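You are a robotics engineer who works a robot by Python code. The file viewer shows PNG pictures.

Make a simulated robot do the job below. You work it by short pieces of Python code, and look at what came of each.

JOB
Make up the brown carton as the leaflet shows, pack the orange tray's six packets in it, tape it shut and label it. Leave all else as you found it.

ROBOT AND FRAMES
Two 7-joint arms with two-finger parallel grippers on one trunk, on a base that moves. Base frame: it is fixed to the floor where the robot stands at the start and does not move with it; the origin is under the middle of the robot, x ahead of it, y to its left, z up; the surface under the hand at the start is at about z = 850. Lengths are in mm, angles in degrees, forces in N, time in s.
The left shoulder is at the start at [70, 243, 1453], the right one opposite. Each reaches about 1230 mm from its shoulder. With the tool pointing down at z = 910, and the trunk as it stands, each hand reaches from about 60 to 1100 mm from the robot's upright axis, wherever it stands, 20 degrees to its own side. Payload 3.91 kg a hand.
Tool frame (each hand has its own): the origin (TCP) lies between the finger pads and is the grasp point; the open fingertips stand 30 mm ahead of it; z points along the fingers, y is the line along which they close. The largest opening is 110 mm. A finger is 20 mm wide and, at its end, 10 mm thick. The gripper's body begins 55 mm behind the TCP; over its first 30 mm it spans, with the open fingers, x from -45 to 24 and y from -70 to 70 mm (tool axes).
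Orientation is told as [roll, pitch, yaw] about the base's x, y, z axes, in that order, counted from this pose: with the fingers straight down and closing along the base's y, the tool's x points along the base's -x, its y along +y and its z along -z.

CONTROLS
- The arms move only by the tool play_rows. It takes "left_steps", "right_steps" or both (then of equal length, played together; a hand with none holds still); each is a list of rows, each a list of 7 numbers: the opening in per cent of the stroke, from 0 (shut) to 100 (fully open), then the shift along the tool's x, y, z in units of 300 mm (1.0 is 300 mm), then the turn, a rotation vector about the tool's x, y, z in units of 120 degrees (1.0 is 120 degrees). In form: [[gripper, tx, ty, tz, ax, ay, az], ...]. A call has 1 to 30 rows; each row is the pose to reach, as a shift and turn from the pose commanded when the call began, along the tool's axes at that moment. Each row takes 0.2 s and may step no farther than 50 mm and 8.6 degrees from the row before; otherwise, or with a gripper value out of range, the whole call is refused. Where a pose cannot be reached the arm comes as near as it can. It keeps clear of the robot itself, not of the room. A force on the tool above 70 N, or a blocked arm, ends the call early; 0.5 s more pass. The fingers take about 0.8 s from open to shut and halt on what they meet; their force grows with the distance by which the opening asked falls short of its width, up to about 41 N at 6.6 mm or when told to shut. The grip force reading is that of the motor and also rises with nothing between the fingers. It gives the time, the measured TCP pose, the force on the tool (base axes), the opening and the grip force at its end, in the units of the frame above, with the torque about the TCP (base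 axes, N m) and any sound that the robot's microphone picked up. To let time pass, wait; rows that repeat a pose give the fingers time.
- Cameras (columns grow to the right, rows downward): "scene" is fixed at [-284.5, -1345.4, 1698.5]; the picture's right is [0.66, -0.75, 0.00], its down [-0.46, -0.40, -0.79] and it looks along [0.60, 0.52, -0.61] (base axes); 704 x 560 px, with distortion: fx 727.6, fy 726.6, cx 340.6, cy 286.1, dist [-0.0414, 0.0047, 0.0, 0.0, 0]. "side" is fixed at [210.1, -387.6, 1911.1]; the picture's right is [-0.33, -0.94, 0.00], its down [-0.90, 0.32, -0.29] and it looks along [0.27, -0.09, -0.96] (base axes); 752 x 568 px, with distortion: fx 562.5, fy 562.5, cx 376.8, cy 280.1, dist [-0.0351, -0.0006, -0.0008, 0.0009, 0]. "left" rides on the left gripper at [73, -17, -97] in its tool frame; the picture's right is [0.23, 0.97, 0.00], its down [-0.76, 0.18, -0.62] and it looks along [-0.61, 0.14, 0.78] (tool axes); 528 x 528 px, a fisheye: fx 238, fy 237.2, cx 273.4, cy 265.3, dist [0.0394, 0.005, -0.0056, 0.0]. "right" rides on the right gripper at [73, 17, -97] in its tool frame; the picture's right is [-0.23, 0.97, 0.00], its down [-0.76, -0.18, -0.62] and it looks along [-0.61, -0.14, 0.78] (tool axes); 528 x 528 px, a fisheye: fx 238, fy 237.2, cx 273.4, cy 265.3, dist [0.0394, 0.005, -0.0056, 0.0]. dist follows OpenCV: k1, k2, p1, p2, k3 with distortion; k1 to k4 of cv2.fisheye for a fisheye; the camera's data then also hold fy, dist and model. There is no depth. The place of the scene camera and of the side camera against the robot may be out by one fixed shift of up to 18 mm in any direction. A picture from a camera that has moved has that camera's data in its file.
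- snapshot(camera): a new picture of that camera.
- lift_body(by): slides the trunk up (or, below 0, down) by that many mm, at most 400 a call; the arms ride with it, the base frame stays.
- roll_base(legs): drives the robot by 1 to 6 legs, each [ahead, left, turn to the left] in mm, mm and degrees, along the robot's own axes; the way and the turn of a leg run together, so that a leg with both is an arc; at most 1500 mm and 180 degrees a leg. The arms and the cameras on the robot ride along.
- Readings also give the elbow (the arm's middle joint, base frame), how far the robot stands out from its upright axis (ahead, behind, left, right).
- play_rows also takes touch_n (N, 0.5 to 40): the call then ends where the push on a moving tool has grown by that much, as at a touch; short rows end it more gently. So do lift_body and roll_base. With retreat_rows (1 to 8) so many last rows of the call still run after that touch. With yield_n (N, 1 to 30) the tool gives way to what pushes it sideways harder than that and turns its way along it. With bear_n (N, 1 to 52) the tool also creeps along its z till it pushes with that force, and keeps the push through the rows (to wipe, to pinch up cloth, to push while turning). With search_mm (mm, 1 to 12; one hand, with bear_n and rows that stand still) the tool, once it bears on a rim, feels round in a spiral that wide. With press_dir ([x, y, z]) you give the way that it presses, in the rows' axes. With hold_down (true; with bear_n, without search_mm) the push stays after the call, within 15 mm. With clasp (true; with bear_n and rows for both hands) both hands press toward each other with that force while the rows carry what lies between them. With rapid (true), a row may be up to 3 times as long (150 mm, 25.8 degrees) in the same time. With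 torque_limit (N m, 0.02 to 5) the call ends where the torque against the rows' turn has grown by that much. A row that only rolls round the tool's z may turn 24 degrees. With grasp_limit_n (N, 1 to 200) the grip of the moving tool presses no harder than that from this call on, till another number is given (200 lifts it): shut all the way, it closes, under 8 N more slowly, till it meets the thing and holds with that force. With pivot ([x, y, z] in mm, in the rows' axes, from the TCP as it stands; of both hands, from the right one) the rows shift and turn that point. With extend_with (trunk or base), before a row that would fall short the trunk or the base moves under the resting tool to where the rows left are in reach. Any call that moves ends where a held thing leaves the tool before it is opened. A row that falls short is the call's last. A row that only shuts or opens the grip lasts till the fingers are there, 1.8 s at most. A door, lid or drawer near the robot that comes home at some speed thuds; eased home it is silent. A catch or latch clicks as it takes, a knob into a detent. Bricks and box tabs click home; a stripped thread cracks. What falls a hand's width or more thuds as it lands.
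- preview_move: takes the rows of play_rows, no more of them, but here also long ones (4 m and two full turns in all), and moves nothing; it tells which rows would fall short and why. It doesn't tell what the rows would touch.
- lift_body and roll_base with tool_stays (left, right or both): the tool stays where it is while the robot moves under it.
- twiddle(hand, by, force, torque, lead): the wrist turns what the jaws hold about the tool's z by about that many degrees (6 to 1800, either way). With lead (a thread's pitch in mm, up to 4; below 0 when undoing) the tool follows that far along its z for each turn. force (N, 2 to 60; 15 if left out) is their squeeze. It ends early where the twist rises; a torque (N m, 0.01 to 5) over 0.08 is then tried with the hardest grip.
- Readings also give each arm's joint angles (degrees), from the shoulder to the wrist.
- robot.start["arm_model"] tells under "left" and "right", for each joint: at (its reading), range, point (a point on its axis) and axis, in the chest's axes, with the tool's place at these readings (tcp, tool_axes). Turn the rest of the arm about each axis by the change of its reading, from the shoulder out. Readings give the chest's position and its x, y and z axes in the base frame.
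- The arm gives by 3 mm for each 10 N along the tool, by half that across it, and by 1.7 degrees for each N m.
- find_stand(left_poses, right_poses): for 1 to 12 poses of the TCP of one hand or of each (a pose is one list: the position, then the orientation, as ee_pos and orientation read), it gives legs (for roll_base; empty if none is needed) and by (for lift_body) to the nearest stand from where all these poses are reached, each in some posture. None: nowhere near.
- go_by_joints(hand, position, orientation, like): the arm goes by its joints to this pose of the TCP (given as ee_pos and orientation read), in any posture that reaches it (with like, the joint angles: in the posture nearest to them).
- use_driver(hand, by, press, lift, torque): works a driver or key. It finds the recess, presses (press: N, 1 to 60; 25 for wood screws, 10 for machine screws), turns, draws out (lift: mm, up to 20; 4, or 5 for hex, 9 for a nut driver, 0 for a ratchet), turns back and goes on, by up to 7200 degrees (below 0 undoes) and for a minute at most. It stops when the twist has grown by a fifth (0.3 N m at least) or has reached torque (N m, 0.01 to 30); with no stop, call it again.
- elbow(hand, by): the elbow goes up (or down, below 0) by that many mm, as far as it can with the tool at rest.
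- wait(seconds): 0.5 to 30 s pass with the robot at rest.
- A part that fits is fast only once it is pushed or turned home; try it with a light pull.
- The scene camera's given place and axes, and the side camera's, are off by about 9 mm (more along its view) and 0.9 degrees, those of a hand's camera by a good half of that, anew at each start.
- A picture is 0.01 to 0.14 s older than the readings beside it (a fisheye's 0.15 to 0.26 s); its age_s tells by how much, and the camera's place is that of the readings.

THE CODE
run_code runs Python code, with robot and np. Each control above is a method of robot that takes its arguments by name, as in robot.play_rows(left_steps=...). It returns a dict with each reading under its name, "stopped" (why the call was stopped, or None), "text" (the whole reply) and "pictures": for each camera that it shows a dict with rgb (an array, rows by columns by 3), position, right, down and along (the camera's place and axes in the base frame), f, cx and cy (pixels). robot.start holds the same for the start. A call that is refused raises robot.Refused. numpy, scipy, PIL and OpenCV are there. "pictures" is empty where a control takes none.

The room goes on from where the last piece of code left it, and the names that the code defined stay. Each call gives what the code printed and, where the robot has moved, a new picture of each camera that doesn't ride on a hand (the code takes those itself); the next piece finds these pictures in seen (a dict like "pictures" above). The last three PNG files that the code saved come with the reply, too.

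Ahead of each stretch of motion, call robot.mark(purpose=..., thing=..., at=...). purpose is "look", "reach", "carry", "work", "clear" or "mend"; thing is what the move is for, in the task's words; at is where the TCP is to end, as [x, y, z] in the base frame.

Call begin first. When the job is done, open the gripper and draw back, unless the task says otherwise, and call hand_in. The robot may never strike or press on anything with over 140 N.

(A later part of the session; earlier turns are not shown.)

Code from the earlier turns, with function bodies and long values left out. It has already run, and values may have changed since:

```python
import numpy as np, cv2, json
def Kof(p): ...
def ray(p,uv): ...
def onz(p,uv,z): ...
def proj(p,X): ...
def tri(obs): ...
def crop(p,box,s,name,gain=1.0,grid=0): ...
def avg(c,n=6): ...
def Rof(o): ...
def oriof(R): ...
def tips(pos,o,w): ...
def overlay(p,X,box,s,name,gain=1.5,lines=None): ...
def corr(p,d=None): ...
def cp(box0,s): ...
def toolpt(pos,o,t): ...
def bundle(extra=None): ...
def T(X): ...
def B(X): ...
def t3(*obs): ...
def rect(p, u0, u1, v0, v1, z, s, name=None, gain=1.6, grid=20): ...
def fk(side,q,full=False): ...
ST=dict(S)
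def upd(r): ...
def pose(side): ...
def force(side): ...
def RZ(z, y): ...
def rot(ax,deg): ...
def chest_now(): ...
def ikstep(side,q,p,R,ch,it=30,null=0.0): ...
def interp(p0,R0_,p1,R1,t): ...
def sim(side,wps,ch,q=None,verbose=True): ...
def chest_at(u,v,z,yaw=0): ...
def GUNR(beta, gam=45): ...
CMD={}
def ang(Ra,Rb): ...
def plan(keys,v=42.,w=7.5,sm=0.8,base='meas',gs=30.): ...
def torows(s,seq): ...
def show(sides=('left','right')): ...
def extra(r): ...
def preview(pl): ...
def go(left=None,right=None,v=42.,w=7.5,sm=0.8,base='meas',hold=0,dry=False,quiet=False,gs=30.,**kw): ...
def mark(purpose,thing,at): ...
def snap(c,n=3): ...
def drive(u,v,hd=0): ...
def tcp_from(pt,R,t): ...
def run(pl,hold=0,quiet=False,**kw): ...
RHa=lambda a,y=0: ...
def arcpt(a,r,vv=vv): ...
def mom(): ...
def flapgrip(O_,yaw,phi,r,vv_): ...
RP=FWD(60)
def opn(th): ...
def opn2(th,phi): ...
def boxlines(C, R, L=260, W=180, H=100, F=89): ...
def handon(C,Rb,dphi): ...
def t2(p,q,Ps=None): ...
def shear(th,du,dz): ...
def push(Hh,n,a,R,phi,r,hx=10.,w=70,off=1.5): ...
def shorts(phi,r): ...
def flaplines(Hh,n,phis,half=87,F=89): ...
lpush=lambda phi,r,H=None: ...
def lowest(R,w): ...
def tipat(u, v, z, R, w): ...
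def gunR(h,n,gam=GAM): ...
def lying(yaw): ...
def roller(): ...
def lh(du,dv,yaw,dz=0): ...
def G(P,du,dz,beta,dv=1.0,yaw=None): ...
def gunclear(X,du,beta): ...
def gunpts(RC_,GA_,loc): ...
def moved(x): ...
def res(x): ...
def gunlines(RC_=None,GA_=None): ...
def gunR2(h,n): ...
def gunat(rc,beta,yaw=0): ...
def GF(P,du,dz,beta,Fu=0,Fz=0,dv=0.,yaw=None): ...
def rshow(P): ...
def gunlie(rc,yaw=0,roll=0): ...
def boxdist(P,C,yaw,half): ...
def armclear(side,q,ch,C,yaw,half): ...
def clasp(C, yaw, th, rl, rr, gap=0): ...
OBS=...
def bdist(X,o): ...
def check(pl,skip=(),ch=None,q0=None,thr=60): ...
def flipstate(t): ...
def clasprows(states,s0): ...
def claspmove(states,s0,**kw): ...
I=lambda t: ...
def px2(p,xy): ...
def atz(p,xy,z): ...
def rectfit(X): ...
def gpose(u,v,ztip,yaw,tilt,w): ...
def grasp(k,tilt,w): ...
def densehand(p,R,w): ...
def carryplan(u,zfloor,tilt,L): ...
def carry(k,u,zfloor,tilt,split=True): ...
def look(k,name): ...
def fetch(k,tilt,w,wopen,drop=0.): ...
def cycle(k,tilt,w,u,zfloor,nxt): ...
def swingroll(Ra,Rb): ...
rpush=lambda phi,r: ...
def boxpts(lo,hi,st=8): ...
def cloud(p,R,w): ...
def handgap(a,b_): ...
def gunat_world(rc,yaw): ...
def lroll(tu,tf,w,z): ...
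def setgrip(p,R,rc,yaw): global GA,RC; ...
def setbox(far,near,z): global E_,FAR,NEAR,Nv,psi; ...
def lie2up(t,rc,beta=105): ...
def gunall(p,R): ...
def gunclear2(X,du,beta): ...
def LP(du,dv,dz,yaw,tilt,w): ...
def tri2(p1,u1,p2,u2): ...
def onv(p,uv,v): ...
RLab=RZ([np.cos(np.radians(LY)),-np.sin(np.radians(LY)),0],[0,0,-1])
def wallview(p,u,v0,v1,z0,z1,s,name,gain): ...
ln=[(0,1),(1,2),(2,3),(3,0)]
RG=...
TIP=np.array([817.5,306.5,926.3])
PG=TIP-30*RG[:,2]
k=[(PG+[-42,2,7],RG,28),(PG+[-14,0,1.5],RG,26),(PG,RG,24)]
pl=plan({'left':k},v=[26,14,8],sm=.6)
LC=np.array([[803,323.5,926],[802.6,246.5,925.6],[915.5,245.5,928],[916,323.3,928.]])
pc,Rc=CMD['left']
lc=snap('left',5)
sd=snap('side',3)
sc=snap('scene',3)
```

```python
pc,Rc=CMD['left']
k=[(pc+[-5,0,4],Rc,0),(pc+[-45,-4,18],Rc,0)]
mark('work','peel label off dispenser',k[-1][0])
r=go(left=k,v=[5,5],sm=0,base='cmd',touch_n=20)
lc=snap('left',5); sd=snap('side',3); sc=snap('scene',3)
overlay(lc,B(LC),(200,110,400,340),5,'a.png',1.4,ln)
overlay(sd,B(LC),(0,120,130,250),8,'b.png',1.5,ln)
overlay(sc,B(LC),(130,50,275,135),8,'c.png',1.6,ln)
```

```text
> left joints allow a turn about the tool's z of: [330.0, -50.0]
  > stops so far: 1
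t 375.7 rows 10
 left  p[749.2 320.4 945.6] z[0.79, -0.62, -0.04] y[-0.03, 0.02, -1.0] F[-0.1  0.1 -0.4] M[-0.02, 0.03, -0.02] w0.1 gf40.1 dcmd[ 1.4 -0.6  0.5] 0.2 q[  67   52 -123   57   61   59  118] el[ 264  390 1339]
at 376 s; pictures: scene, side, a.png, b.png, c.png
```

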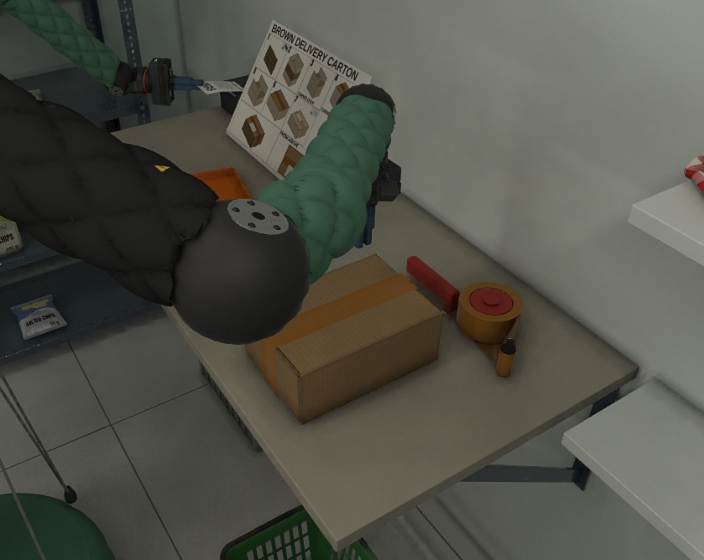

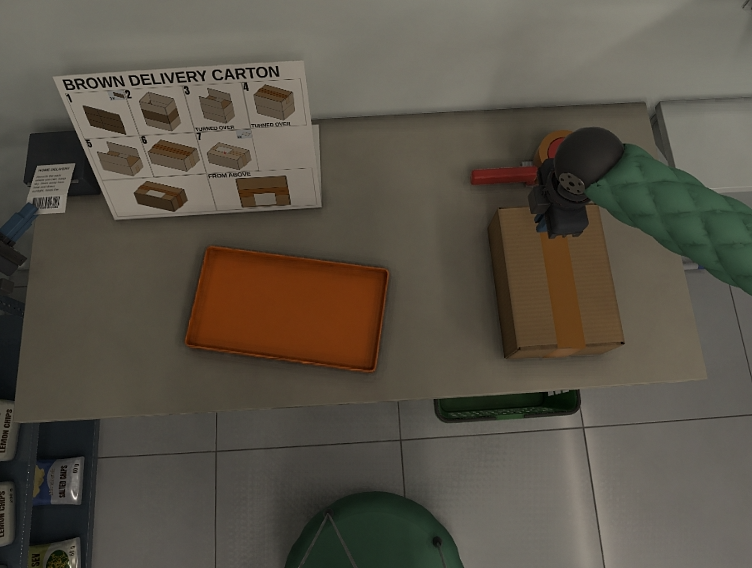

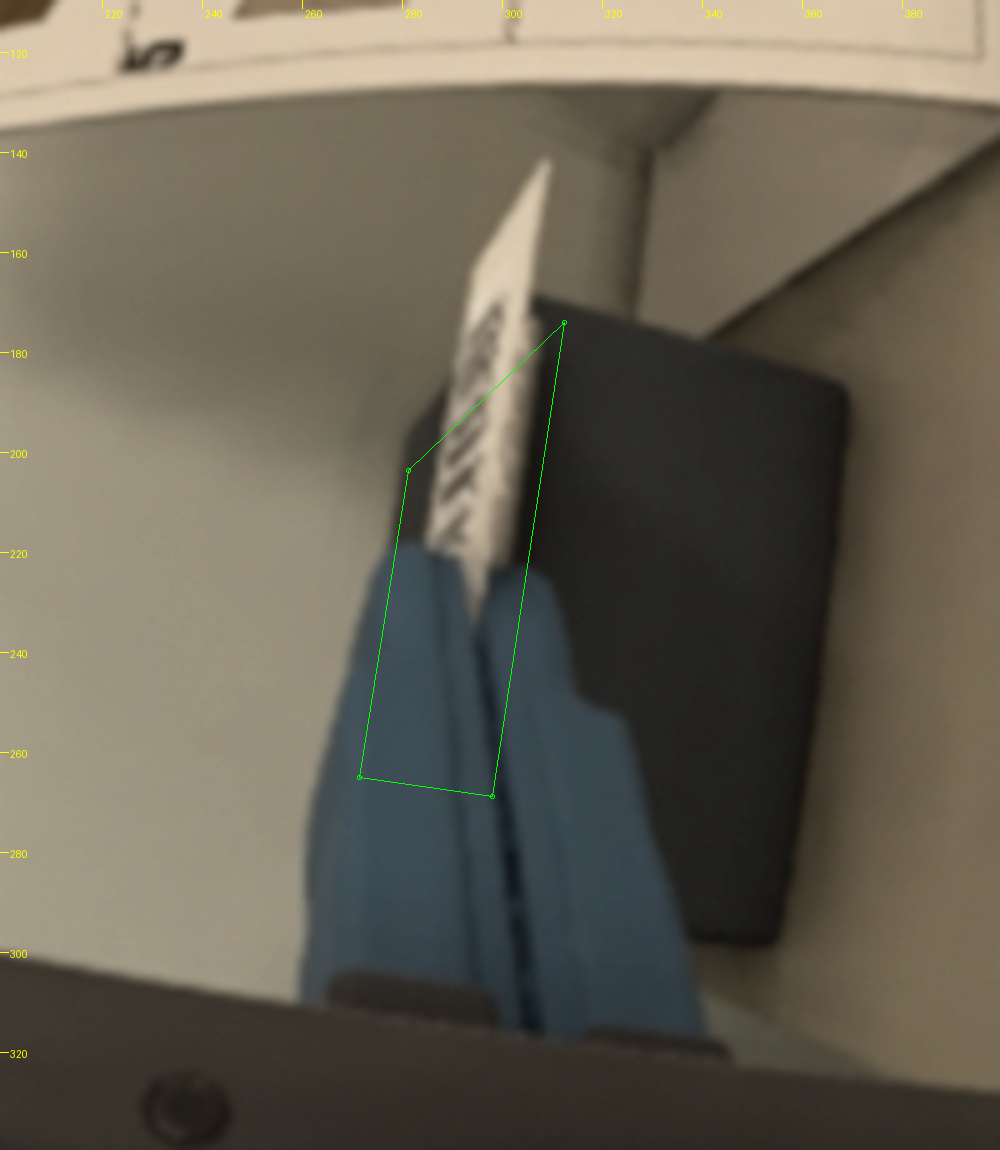

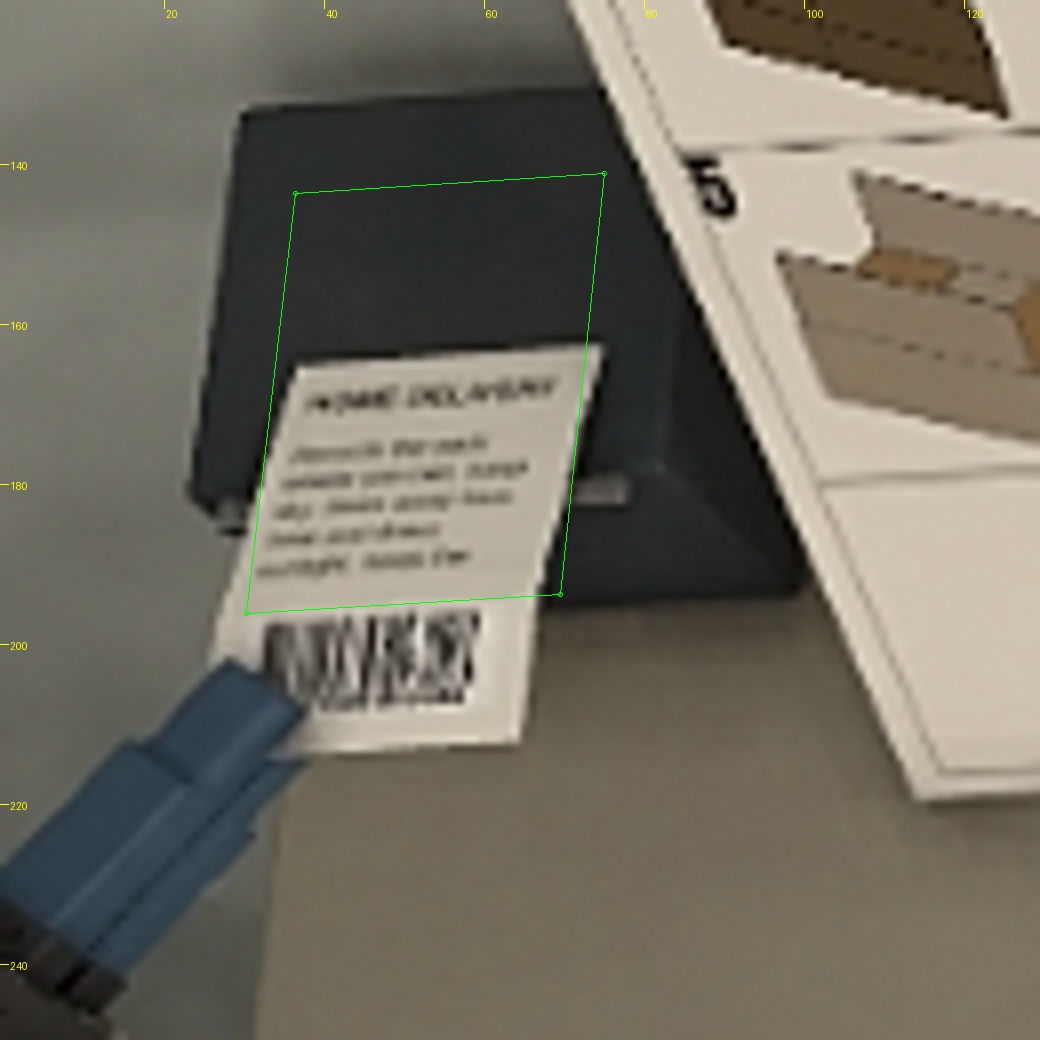

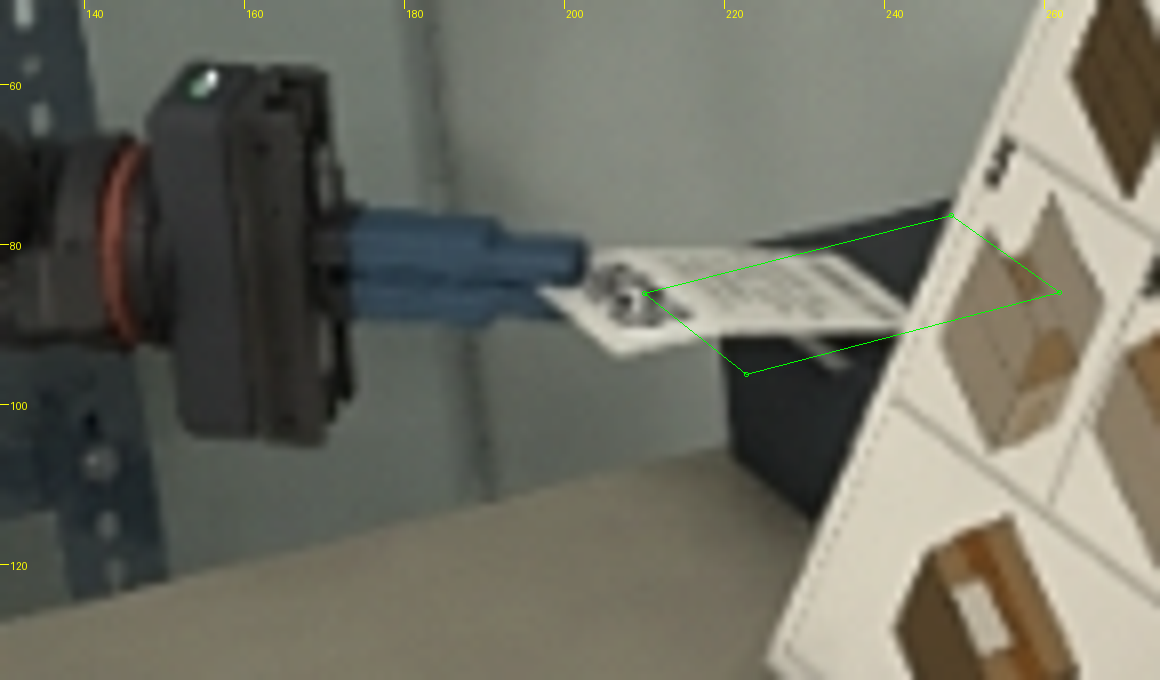

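```python
pc,Rc=CMD['left']
k=[(pc+[-45,-8,32],Rc,0),([645,210,1035],Rc,0),([565,-100,1060],Rc,0),([500,-430,1055],Rc,0)]
pl=plan({'left':k},v=[22,38,44,42],base='cmd',sm=.9)
o=check(pl); print(preview(pl)['text'])
print(handgap(pl['left'][-1],(pose('right')[0],pose('right')[1],5)))
pl2=plan({'left':k+[([511,-565.5,970],Rc,0)]},v=42,base='cmd',sm=.9); o=check(pl2); print(preview(pl2)['text'] if len(pl2['left'])<=30 else '')
```

```text
left rows 25 ikerr 0 q [  58   22 -108  111  134   59   15] elbow [ 380.  165. 1208.] {'table/hand': (29, 0), 'rack/arm': (2, 7), 'rack/hand': (35, 0), 'bar/hand': (55, 0)}
preview 25 rows: every row is in reach
every row is in reach
146.50240111461605
left rows 27 ikerr 0 q [  52    7 -108   92  131   58   19] elbow [ 376.   22. 1149.] {'table/hand': (31, 0), 'rack/arm': (2, 6), 'rack/hand': (35, 0), 'box/hand': (1, 26), 'bar/hand': (58, 0)}
preview 27 rows: every row is in reach
every row is in reach
at 376 s; pictures: scene, side
```

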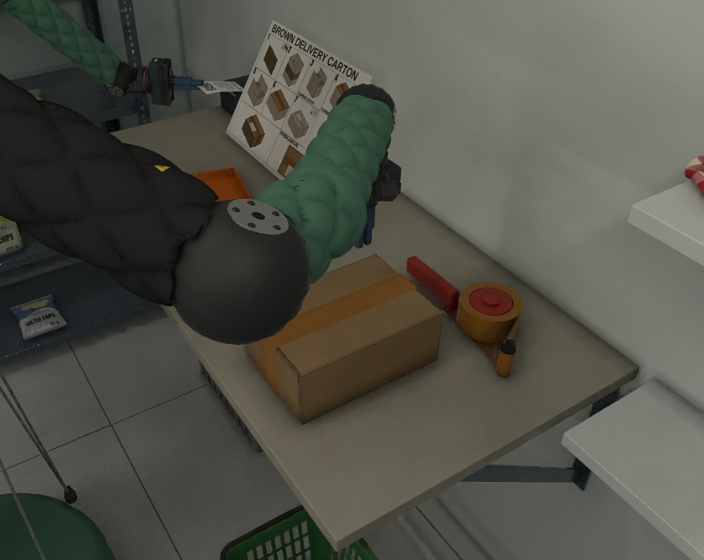

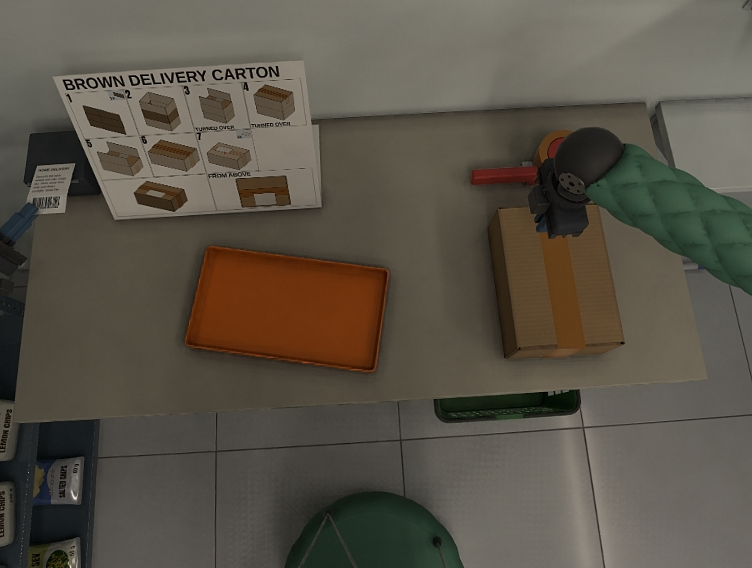

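```python
def elbows(pl,side='left'):
    q=np.array(ST[side+'_joint angles']); ch=chest_now(); out=[]
    for p,R,w in pl[side]:
        q,e,er,pts=ikstep(side,q,p,R,ch,12,0.0); out.append(pts[3])
    return np.array(out)
def labpts(p,R):
    # label corners in table frame, straight and drooping 45 deg
    Rr=R@Rc.T; o=[]
    for d in([8,0,0],[8,-77,0],[123,0,0],[123,-77,0],[98,0,-60],[98,-77,-60],[116,0,-33],[116,-77,-33]):
        o.append(p+Rr@np.array(d,float))
    return np.array(o)
for name,k in {
 'A':[([705,300,958],Rc,0),([668,235,975],Rc,0),([640,90,1005],Rc,0),([585,-150,1045],Rc,0),([500,-430,1055],Rc,0)],
 'B':[([705,300,958],rot('z',6)@Rc,0),([668,235,975],rot('z',14)@Rc,0),([640,90,1005],rot('z',14)@Rc,0),([585,-150,1045],rot('z',6)@Rc,0),([500,-430,1055],Rc,0)],
 }.items():
    pl=plan({'left':k},v=[22,30,40,44,42],base='cmd',sm=.9)
    o=check(pl); E=elbows(pl); print(name,E[:12,1].round(0))
    print([round(min(bdist(labpts(p,R),*OBS[n]).min() for n in('leafL','leafM','leafU'))) for p,R,w in pl['left']])
```

```text
left rows 24 ikerr 0 q [  57   23 -107  111  134   59   14] elbow [ 375.  167. 1202.] {'table/hand': (28, 0), 'rack/arm': (24, 7), 'rack/hand': (36, 0), 'bar/hand': (55, 0)}
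A [390. 398. 411. 422. 431. 437. 440. 440. 439. 436. 431. 423.]
Traceback (most recent call last):
  File "code157", line 18, in <module>
    print([round(min(bdist(labpts(p,R),*OBS[n]).min() for n in('leafL','leafM','leafU'))) for p,R,w in pl['left']])
                 ~~~^^^^^^^^^^^^^^^^^^^^^^^^^^^^^^^^^^^^^^^^^^^^^^^^^^^^^^^^^^^^^^^^^^^^
  File "code157", line 18, in <genexpr>
    print([round(min(bdist(labpts(p,R),*OBS[n]).min() for n in('leafL','leafM','leafU'))) for p,R,w in pl['left']])
                     ~~~~~^^^^^^^^^^^^^^^^^^^^^
TypeError: bdist() takes 2 positional arguments but 4 were given
at 376 s; pictures: none, as the robot has not moved
```

```python
KS={
 'A':[([705,300,958],Rc,0),([668,235,975],Rc,0),([640,90,1005],Rc,0),([585,-150,1045],Rc,0),([500,-430,1055],Rc,0)],
 'B':[([705,300,958],rot('z',6)@Rc,0),([668,235,975],rot('z',14)@Rc,0),([640,90,1005],rot('z',14)@Rc,0),([585,-150,1045],rot('z',6)@Rc,0),([500,-430,1055],Rc,0)],
 'C':[([705,298,956],rot('z',3)@Rc,0),([668,225,965],rot('z',8)@Rc,0),([645,80,985],rot('z',8)@Rc,0),([585,-150,1030],rot('z',4)@Rc,0),([500,-430,1055],Rc,0)],
 }
for name,k in KS.items():
    pl=plan({'left':k},v=[22,30,40,44,42],base='cmd',sm=.9)
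    o=check(pl); E=elbows(pl); print(name,E[:12,1].round(0))
    print([round(min(bdist(labpts(p,R),OBS[n]).min() for n in('leafL','leafM','leafU'))) for p,R,w in pl['left']])
    print([round(min(bdist(labpts(p,R),OBS[n]).min() for n in('tray','table','box'))) for p,R,w in pl['left']])
```

```text
left rows 24 ikerr 0 q [  57   23 -107  111  134   59   14] elbow [ 375.  167. 1202.] {'table/hand': (28, 0), 'rack/arm': (24, 7), 'rack/hand': (36, 0), 'bar/hand': (55, 0)}
A [390. 398. 411. 422. 431. 437. 440. 440. 439. 436. 431. 423.]
[50, 45, 35, 18, -3, 10, 22, 33, 41, 49, 59, 70, 81, 92, 104, 115, 127, 140, 160, 187, 219, 251, 271, 278]
[36, 39, 45, 51, 57, 64, 72, 79, 87, 85, 89, 93, 99, 106, 112, 117, 119, 120, 122, 123, 125, 92, 73, 67]
left rows 24 ikerr 0 q [  57   23 -108  111  134   59   15] elbow [ 378.  166. 1206.] {'table/hand': (28, 0), 'rack/arm': (18, 6), 'rack/hand': (37, 0), 'bar/hand': (55, 0)}
B [391. 402. 417. 430. 440. 445. 447. 445. 442. 436. 429. 420.]
[51, 48, 43, 31, 16, 2, 11, 18, 26, 34, 45, 57, 70, 83, 96, 109, 128, 139, 158, 185, 218, 250, 271, 278]
[36, 39, 45, 51, 57, 64, 72, 79, 87, 95, 93, 96, 99, 106, 112, 117, 119, 120, 122, 123, 125, 93, 73, 67]
left rows 24 ikerr 0 q [  57   23 -107  111  134   59   14] elbow [ 375.  167. 1203.] {'table/hand': (28, 0), 'rack/arm': (26, 6), 'rack/hand': (37, 0), 'bar/hand': (55, 0)}
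C [390. 400. 413. 424. 433. 438. 439. 437. 433. 428. 422. 414.]
[51, 46, 37, 23, 2, -2, 7, 14, 22, 31, 43, 55, 67, 80, 93, 107, 124, 137, 157, 185, 218, 250, 271, 278]
[36, 39, 43, 47, 50, 54, 59, 64, 69, 75, 76, 76, 82, 89, 97, 103, 107, 110, 114, 118, 121, 92, 73, 67]
at 376 s; pictures: none, as the robot has not moved
```

```python
sdr=snap('side',3); scr=snap('scene',3)
A_=tri2(sdr,(114.5,219),scr,(227,133)); B_=tri2(sdr,(53.5,76),scr,(273.5,21))
print(A_,B_)
sl=(B_[0]-A_[0])/(B_[2]-A_[2]); print(sl)
def leafd(X):
    d=(A_[0]+sl*(X[:,2]-A_[2])-X[:,0])/np.hypot(1,sl); e=X[:,1]-max(A_[1],B_[1])
    return np.where(e>0,np.hypot(np.maximum(d,0),e),d)
KS={
 'A':[([705,300,958],Rc,0),([668,235,975],Rc,0),([640,90,1005],Rc,0),([585,-150,1045],Rc,0),([500,-430,1055],Rc,0)],
 'D':[([703,300,965],Rc,0),([668,245,985],Rc,0),([645,90,1005],Rc,0),([585,-150,1040],Rc,0),([500,-430,1055],Rc,0)],
 'E':[([703,300,962],rot('z',-3)@Rc,0),([672,245,985],rot('z',-8)@Rc,0),([645,90,1005],rot('z',-8)@Rc,0),([585,-150,1040],rot('z',-4)@Rc,0),([500,-430,1055],Rc,0)],
 }
for name,k in KS.items():
    pl=plan({'left':k},v=[22,30,40,44,42],base='cmd',sm=.9)
    o=check(pl); E=elbows(pl); print(name,E[:12,1].round(0))
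    print([round(leafd(labpts(p,R)).min()) for p,R,w in pl['left']])
```

```text
[778.6 190.3 852.1] [ 928.3  188.9 1110.9]
0.5784388075633444
left rows 24 ikerr 0 q [  57   23 -107  111  134   59   14] elbow [ 375.  167. 1202.] {'table/hand': (28, 0), 'rack/arm': (24, 7), 'rack/hand': (36, 0), 'bar/hand': (55, 0)}
A [390. 398. 411. 422. 431. 437. 440. 440. 439. 436. 431. 423.]
[52, 47, 37, 21, 22, 36, 49, 59, 70, 81, 92, 104, 116, 128, 139, 151, 162, 174, 185, 196, 207, 217, 224, 226]
left rows 25 ikerr 0 q [  57   23 -107  111  134   59   14] elbow [ 375.  167. 1202.] {'table/hand': (28, 0), 'rack/arm': (22, 6), 'rack/hand': (36, 0), 'bar/hand': (55, 0)}
D [390. 399. 411. 423. 433. 440. 443. 443. 440. 437. 432. 426.]
[52, 47, 39, 27, 24, 39, 50, 58, 65, 73, 83, 94, 106, 117, 129, 141, 152, 163, 174, 185, 196, 207, 217, 224, 226]
left rows 24 ikerr 0 q [  56   23 -106  111  134   58   13] elbow [ 368.  169. 1195.] {'table/hand': (28, 0), 'rack/arm': (30, 6), 'rack/hand': (35, 0), 'bar/hand': (55, 0)}
E [390. 397. 409. 419. 427. 432. 434. 434. 433. 430. 426. 421.]
[52, 45, 33, 20, 32, 48, 51, 60, 68, 78, 89, 101, 113, 125, 137, 149, 160, 172, 184, 195, 207, 217, 224, 226]
at 376 s; pictures: none, as the robot has not moved
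```

```python
k=[([700,302,962],rot('z',-3)@Rc,0),([670,245,985],rot('z',-8)@Rc,0),([645,90,1005],rot('z',-8)@Rc,0),([585,-150,1040],rot('z',-4)@Rc,0),([500,-430,1055],Rc,0)]
pl=plan({'left':k},v=[22,30,40,44,42],base='cmd',sm=.9)
print(min(round(leafd(labpts(p,R)).min()) for p,R,w in pl['left']))
mark('carry','label',k[-1][0])
r=run(pl)
lc=snap('left',5); sd=snap('side',5); sc=snap('scene',5); rc_=snap('right',5)
crop(lc,(0,0,528,528),2,'a.png',1.4,20); crop(rc_,(0,0,528,528),2,'b.png',1.4,20); crop(sd,(400,180,660,400),4,'c.png',1.3,20)
```

```text
24
  > left joints allow a turn about the tool's z of: [220.0, -230.0]
  > stops so far: 1
t 381.7 rows 25
 left  p[ 500.5 -432.3 1054. ] z[0.79, -0.61, -0.05] y[-0.04, 0.03, -1.0] F[-0.8 -0.1  0. ] M[0.01, 0.02, 0.0] w0.1 gf40.6 dcmd[ 0.5 -2.3 -1. ] 0.2 q[  54   24 -104  113  133   57   11] el[ 358  175 1187]
at 382 s; pictures: scene, side, a.png, b.png, c.png
```

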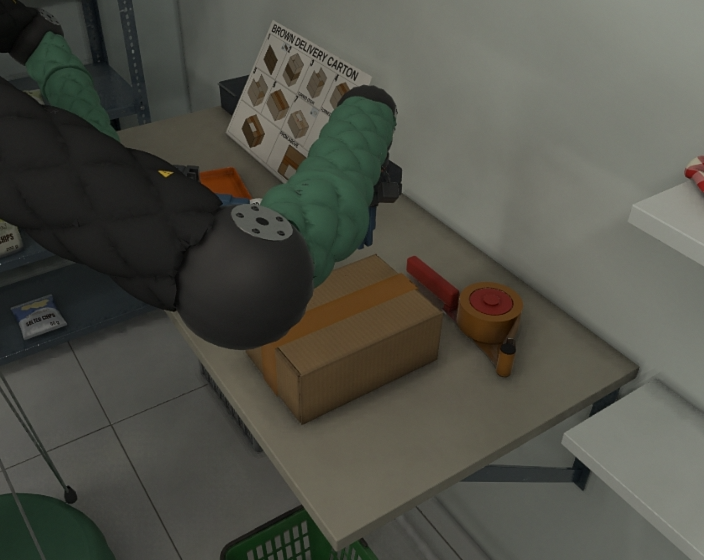

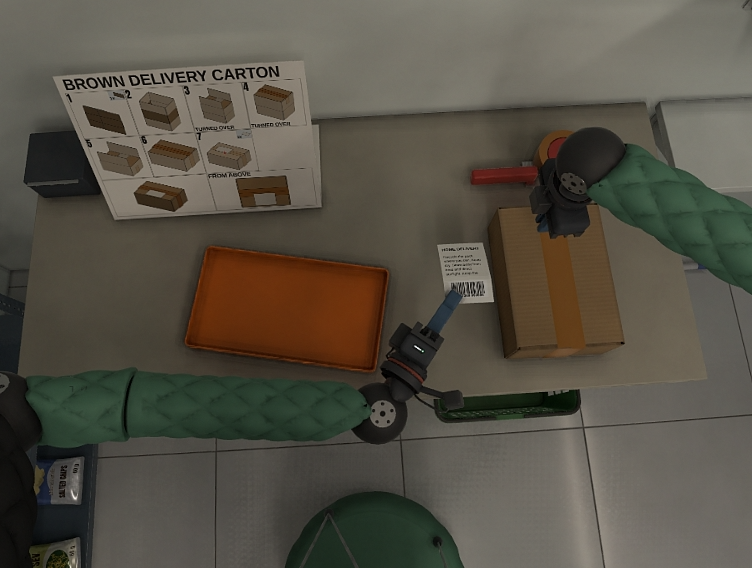

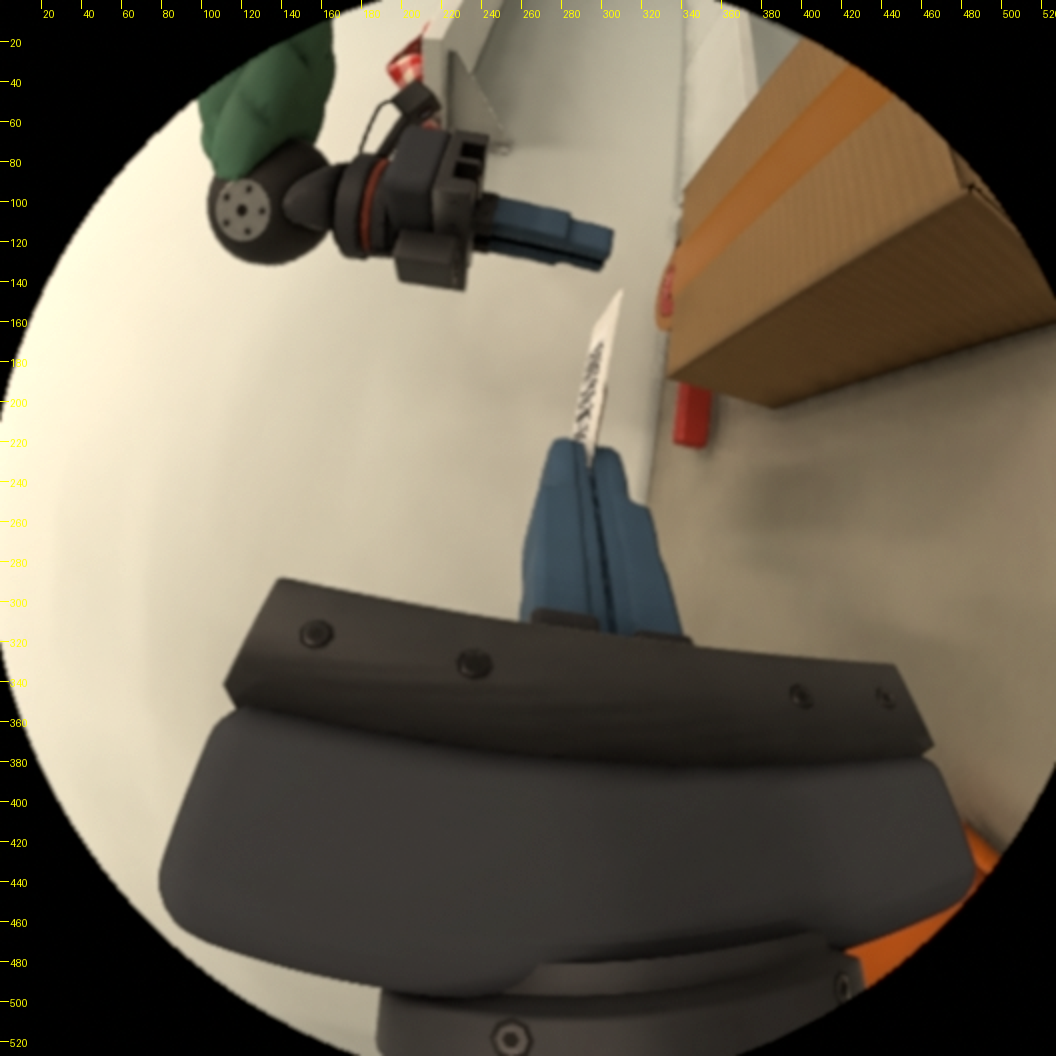

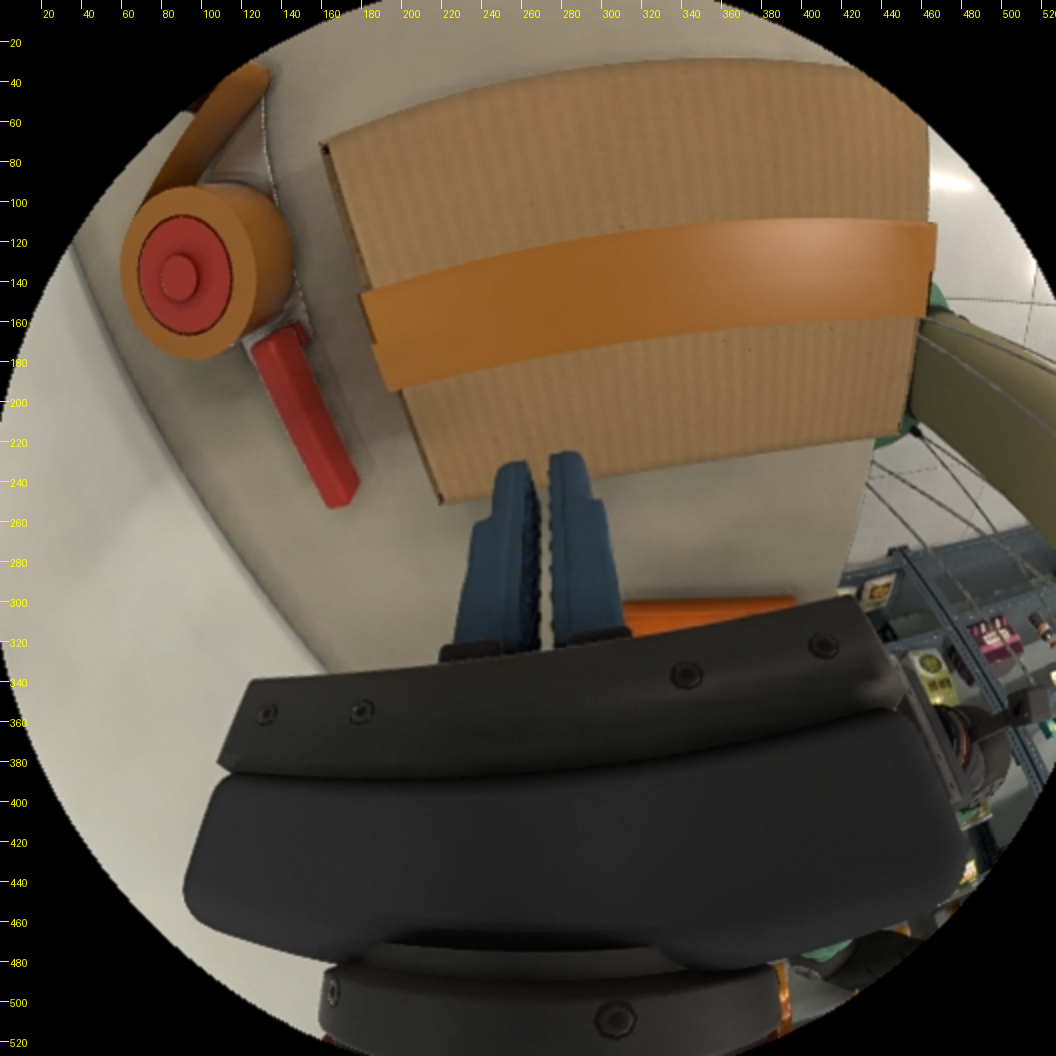

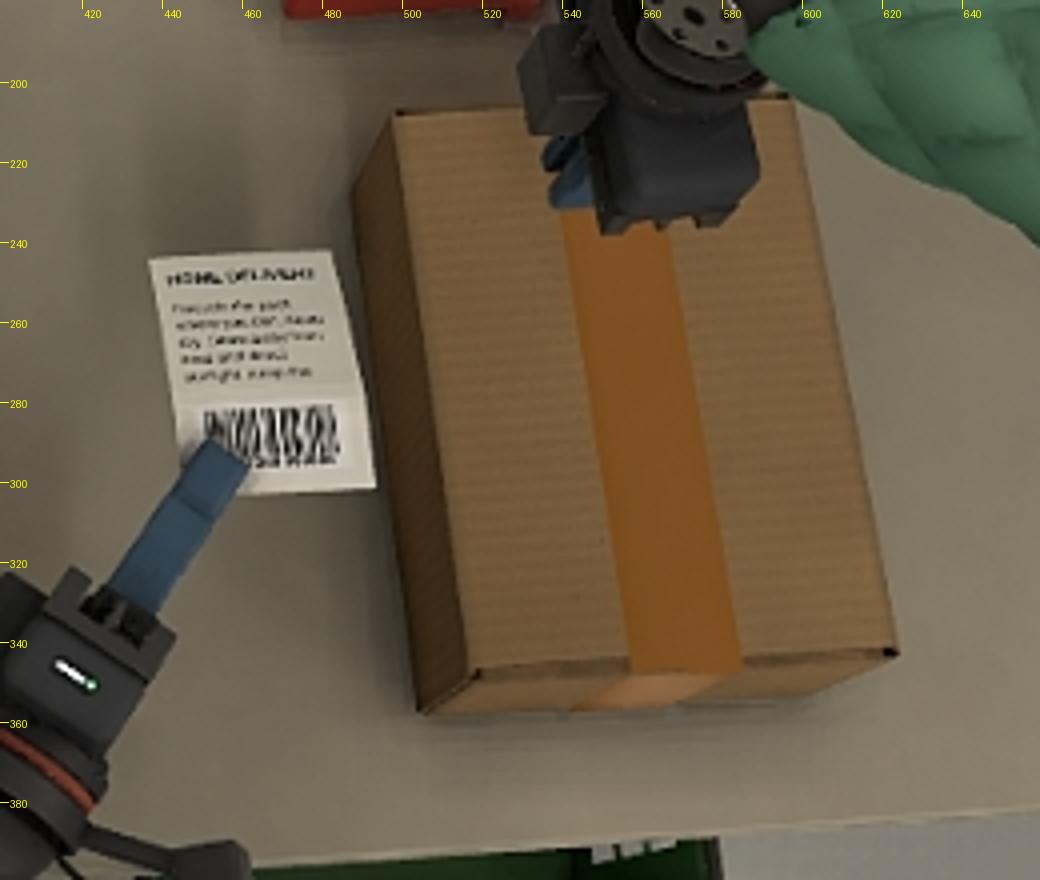

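```python
lc=snap('left',10); sd=snap('side',10)
crop(lc,(270,130,330,240),9,'a.png',1.0,10); crop(sd,(425,230,505,315),11,'b.png',1.2,10)
```

```text
at 382 s; pictures: a.png, b.png
```

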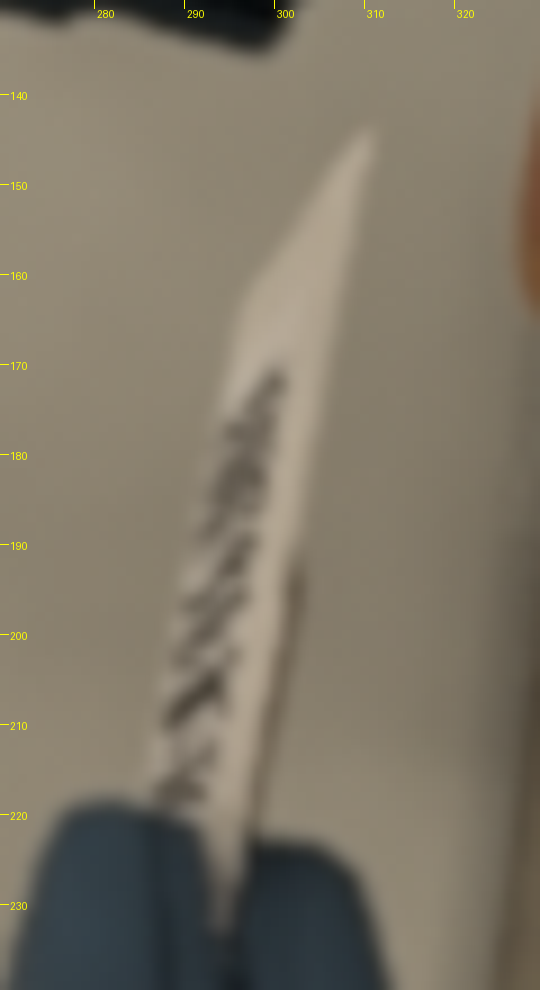

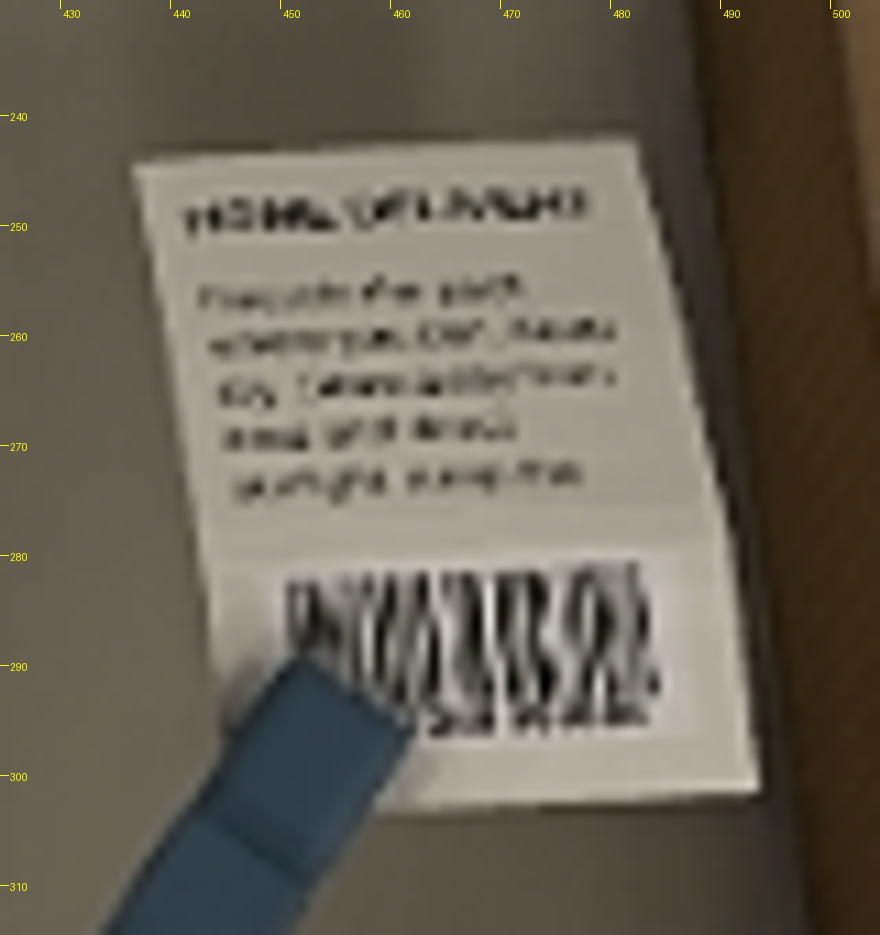

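```python
NR=tri2(lc,(311.3,142.8),sd,(493.6,301.5)); HR=tri2(lc,(296.7,162),sd,(490.6,278.3)); FR=tri2(lc,(303.5,191.5),sd,(482.3,241.8))
print(NR,HR,FR,np.linalg.norm(HR-NR),np.linalg.norm(FR-HR))
FL=T(onz(sd,[(436.5,244.3)],FR[2]))[0]; HL=T(onz(sd,[(443,280.3)],HR[2]))[0]; print(FL,HL,np.linalg.norm(FL-FR),np.linalg.norm(HL-HR))
pl_,Rl_=pose('left')
print('TCP',pl_,'tip',pl_+30*Rl_[:,2])
print('finger tip px',T(onz(sd,[(451.8,288.8),(462,296)],pl_[2]+8)))
bx=T(onz(sd,[(498,206.8),(597.5,202.7),(518,347),(624,342.3)],953.6)); print(bx, bx.mean(0))
rect(sd,420,730,-770,-400,953.6,3,'a.png',1.4)
rect(rc_,420,730,-770,-540,953.6,3,'b.png',1.4)
```

```text
[ 508.5 -507.7 1051.2] [ 545.8 -508.8 1050.8] [ 616.8 -509.9 1023.8] 37.330089099363995 76.00124063811269
[ 617.9 -432.  1023.8] [ 547.8 -433.  1050.8] 77.88653617586044 75.7962868574941
TCP [ 500.5 -432.3 1054. ] tip [ 524.1 -450.7 1052.6]
finger tip px [[ 530.  -443.7 1062. ]
 [ 517.5 -458.2 1062. ]]
[[ 708.2 -560.   953.6]
 [ 704.6 -743.4  953.6]
 [ 450.  -561.7  953.6]
 [ 445.7 -743.5  953.6]] [ 577.1 -652.1  953.6]
at 382 s; pictures: a.png, b.png
```

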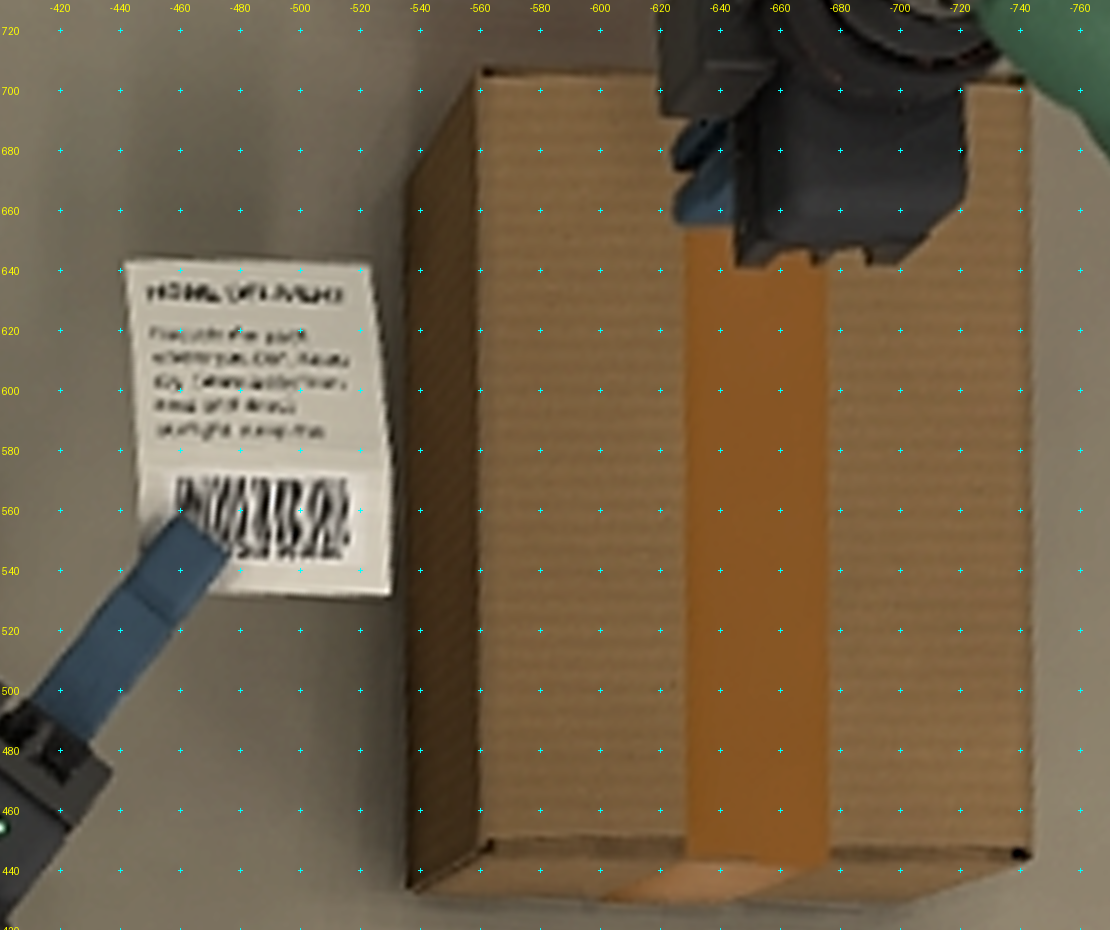

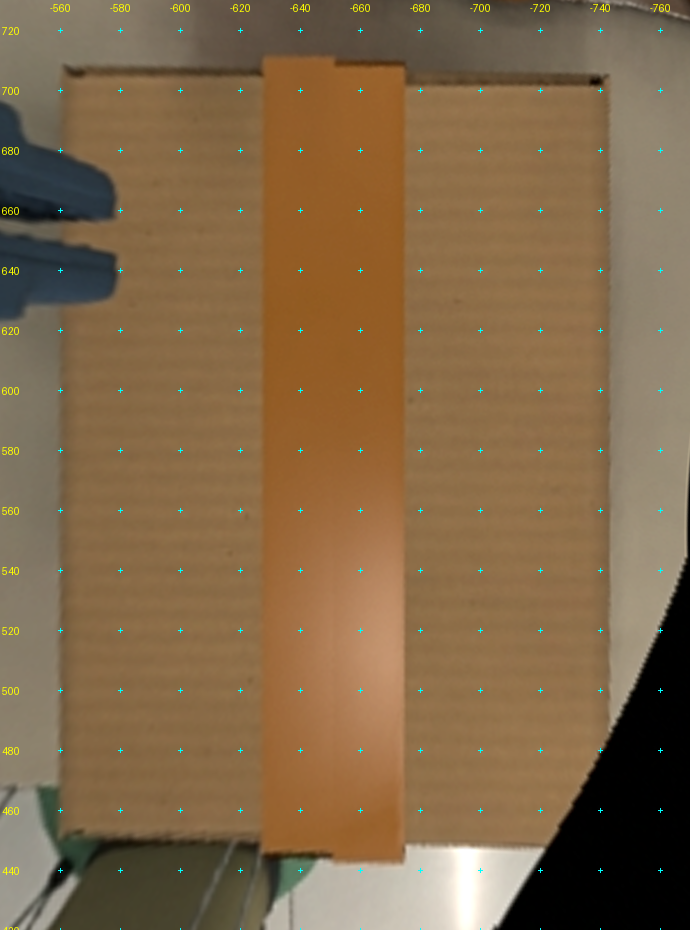

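```python
pl_,Rl_=pose('left')
d=np.array([np.cos(np.radians(-1.0)),np.sin(np.radians(-1.0)),0]); dt=Rl_.T@d; dt[1]=0; dt/=np.linalg.norm(dt)
nt=np.array([0,-1.,0]); wt=np.cross(nt,dt)          # label axes in the tool frame: length, width(left), normal
LT=np.stack([dt,wt,nt],1)
Hm=Rl_.T@((HR+HL)/2-pl_); Hm[1]=0; print('hinge mid in tool',Hm,LT.T@Hm)
TOP=953.8; LU,LV=577.3,-606.3; FU=LU+57
def labpose(theta,phi,dz=0.,du=0.,dv=0.,yaw=0.):
    Q=rot('z',yaw)@rot('y',theta); R=Q@LT.T
    H=np.array([FU-76*np.cos(np.radians(phi))+du,LV+dv,TOP+76*np.sin(np.radians(phi))+dz])
    return (H-R@Hm,R,0)
print(rot('y',10)@np.array([1,0,0]))
OBS['box']=(np.array([577.,-652.2,901.8]),0,np.array([130.5,92,51.8]))
for th,ph,dz in[(2,22,10),(10,29,8),(15,25,0),(25,14,0),(30,5,0),(35,0,0),(38,0,0),(40,0,0)]:
    p,R,w=labpose(th,ph,dz); X=cloud(p,R,0); dd=bdist(X,OBS['box']); loc=(X-p)@R
    body=loc[:,2]<-50
    print(th,ph,p.round(1),'body',dd[body].min().round(1),loc[body][dd[body].argmin()].round(0),'finger',dd[~body].min().round(1))
RP=np.array([[1,0,0],[0,-1,0],[0,0,-1.]])
for lean in(0,8,15):
    R=rot('y',lean)@RP; q=tipat(604,LV,TOP,R,44); print(lean,R[:,2],q[0].round(1),handgap(q,labpose(37,0)))
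```

```text
hinge mid in tool [ 2.   0.  60.3] [ 47.  -37.9   0. ]
Traceback (most recent call last):
  File "code163", line 11, in <module>
    print(rot('y',10)@np.array([1,0,0]))
          ~~~^^^^^^^^
  File "code11", line 25, in rot
    ax=np.array(ax,float); return Rot.from_rotvec(ax/np.linalg.norm(ax)*np.radians(deg)).as_matrix()
ValueError: could not convert string to float: 'y'
at 382 s; pictures: none, as the robot has not moved
```

```python
def labpose(theta,phi,dz=0.,du=0.,dv=0.,yaw=0.):
    Q=rot('z',yaw)@rot([0,1,0],theta); R=Q@LT.T
    H=np.array([FU-76*np.cos(np.radians(phi))+du,LV+dv,TOP+76*np.sin(np.radians(phi))+dz])
    return (H-R@Hm,R,0)
print(rot([0,1,0],10)@np.array([1,0,0]))
OBS['box']=(np.array([577.,-652.2,901.8]),0,np.array([130.5,92,51.8]))
for th,ph,dz in[(2,22,10),(10,29,8),(15,25,0),(25,14,0),(30,5,0),(33,0,0),(35,0,0),(38,0,0),(40,0,0)]:
    p,R,w=labpose(th,ph,dz); X=cloud(p,R,0); dd=bdist(X,OBS['box']); loc=(X-p)@R
    body=loc[:,2]<-50
    print(th,ph,p.round(1),'body',dd[body].min().round(1),loc[body][dd[body].argmin()].round(0),'finger',dd[~body].min().round(1),loc[~body][dd[~body].argmin()].round(0))
RP=np.array([[1,0,0],[0,-1,0],[0,0,-1.]])
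for lean in(0,-8,-15):
    R=rot([0,1,0],-lean)@RP; q=tipat(604,LV,TOP,R,44); print(lean,R[:,2],q[0].round(1),handgap(q,labpose(37,0)))
```

```text
[ 1.   0.  -0.2]
2 22 [ 516.9 -568.4  993.9] body 5.8 [ 24.  48. -55.] finger 26.3 [-10.  13.  30.]
10 29 [ 521.6 -568.4 1006.8] body 5.8 [ 24.  72. -55.] finger 35.2 [-10.  13.  30.]
15 25 [ 520.1 -568.4  998.1] body 5.8 [ 24.  64. -55.] finger 24.2 [-10.  13.  30.]
25 14 [ 518.  -568.4  992. ] body 11.4 [ 24.  64. -55.] finger 14.0 [-10.  13.  30.]
30 5 [ 517.9 -568.4  983.9] body 13.2 [ 24.  64. -55.] finger 4.1 [-10.  13.  30.]
33 0 [ 518.9 -568.4  979.4] body 13.3 [ 24.  64. -55.] finger -1.5 [-10.  13.  30.]
35 0 [ 519.8 -568.4  980.7] body 15.0 [ 24.  64. -55.] finger -0.7 [-10.  13.  30.]
38 0 [ 521.3 -568.4  982.7] body 17.7 [ 16.  72. -55.] finger 0.4 [-10.  13.  30.]
40 0 [ 522.3 -568.4  984. ] body 19.3 [ 16.  72. -55.] finger 1.2 [-10.  13.  30.]
0 [ 0.  0. -1.] [ 604.  -606.3  983.8] 41.45257082762833
-8 [-0.1  0.  -1. ] [ 608.2 -606.3  984.9] 43.6611395342241
-15 [-0.3  0.  -1. ] [ 611.8 -606.3  985.4] 44.3673796588424
at 382 s; pictures: none, as the robot has not moved
```

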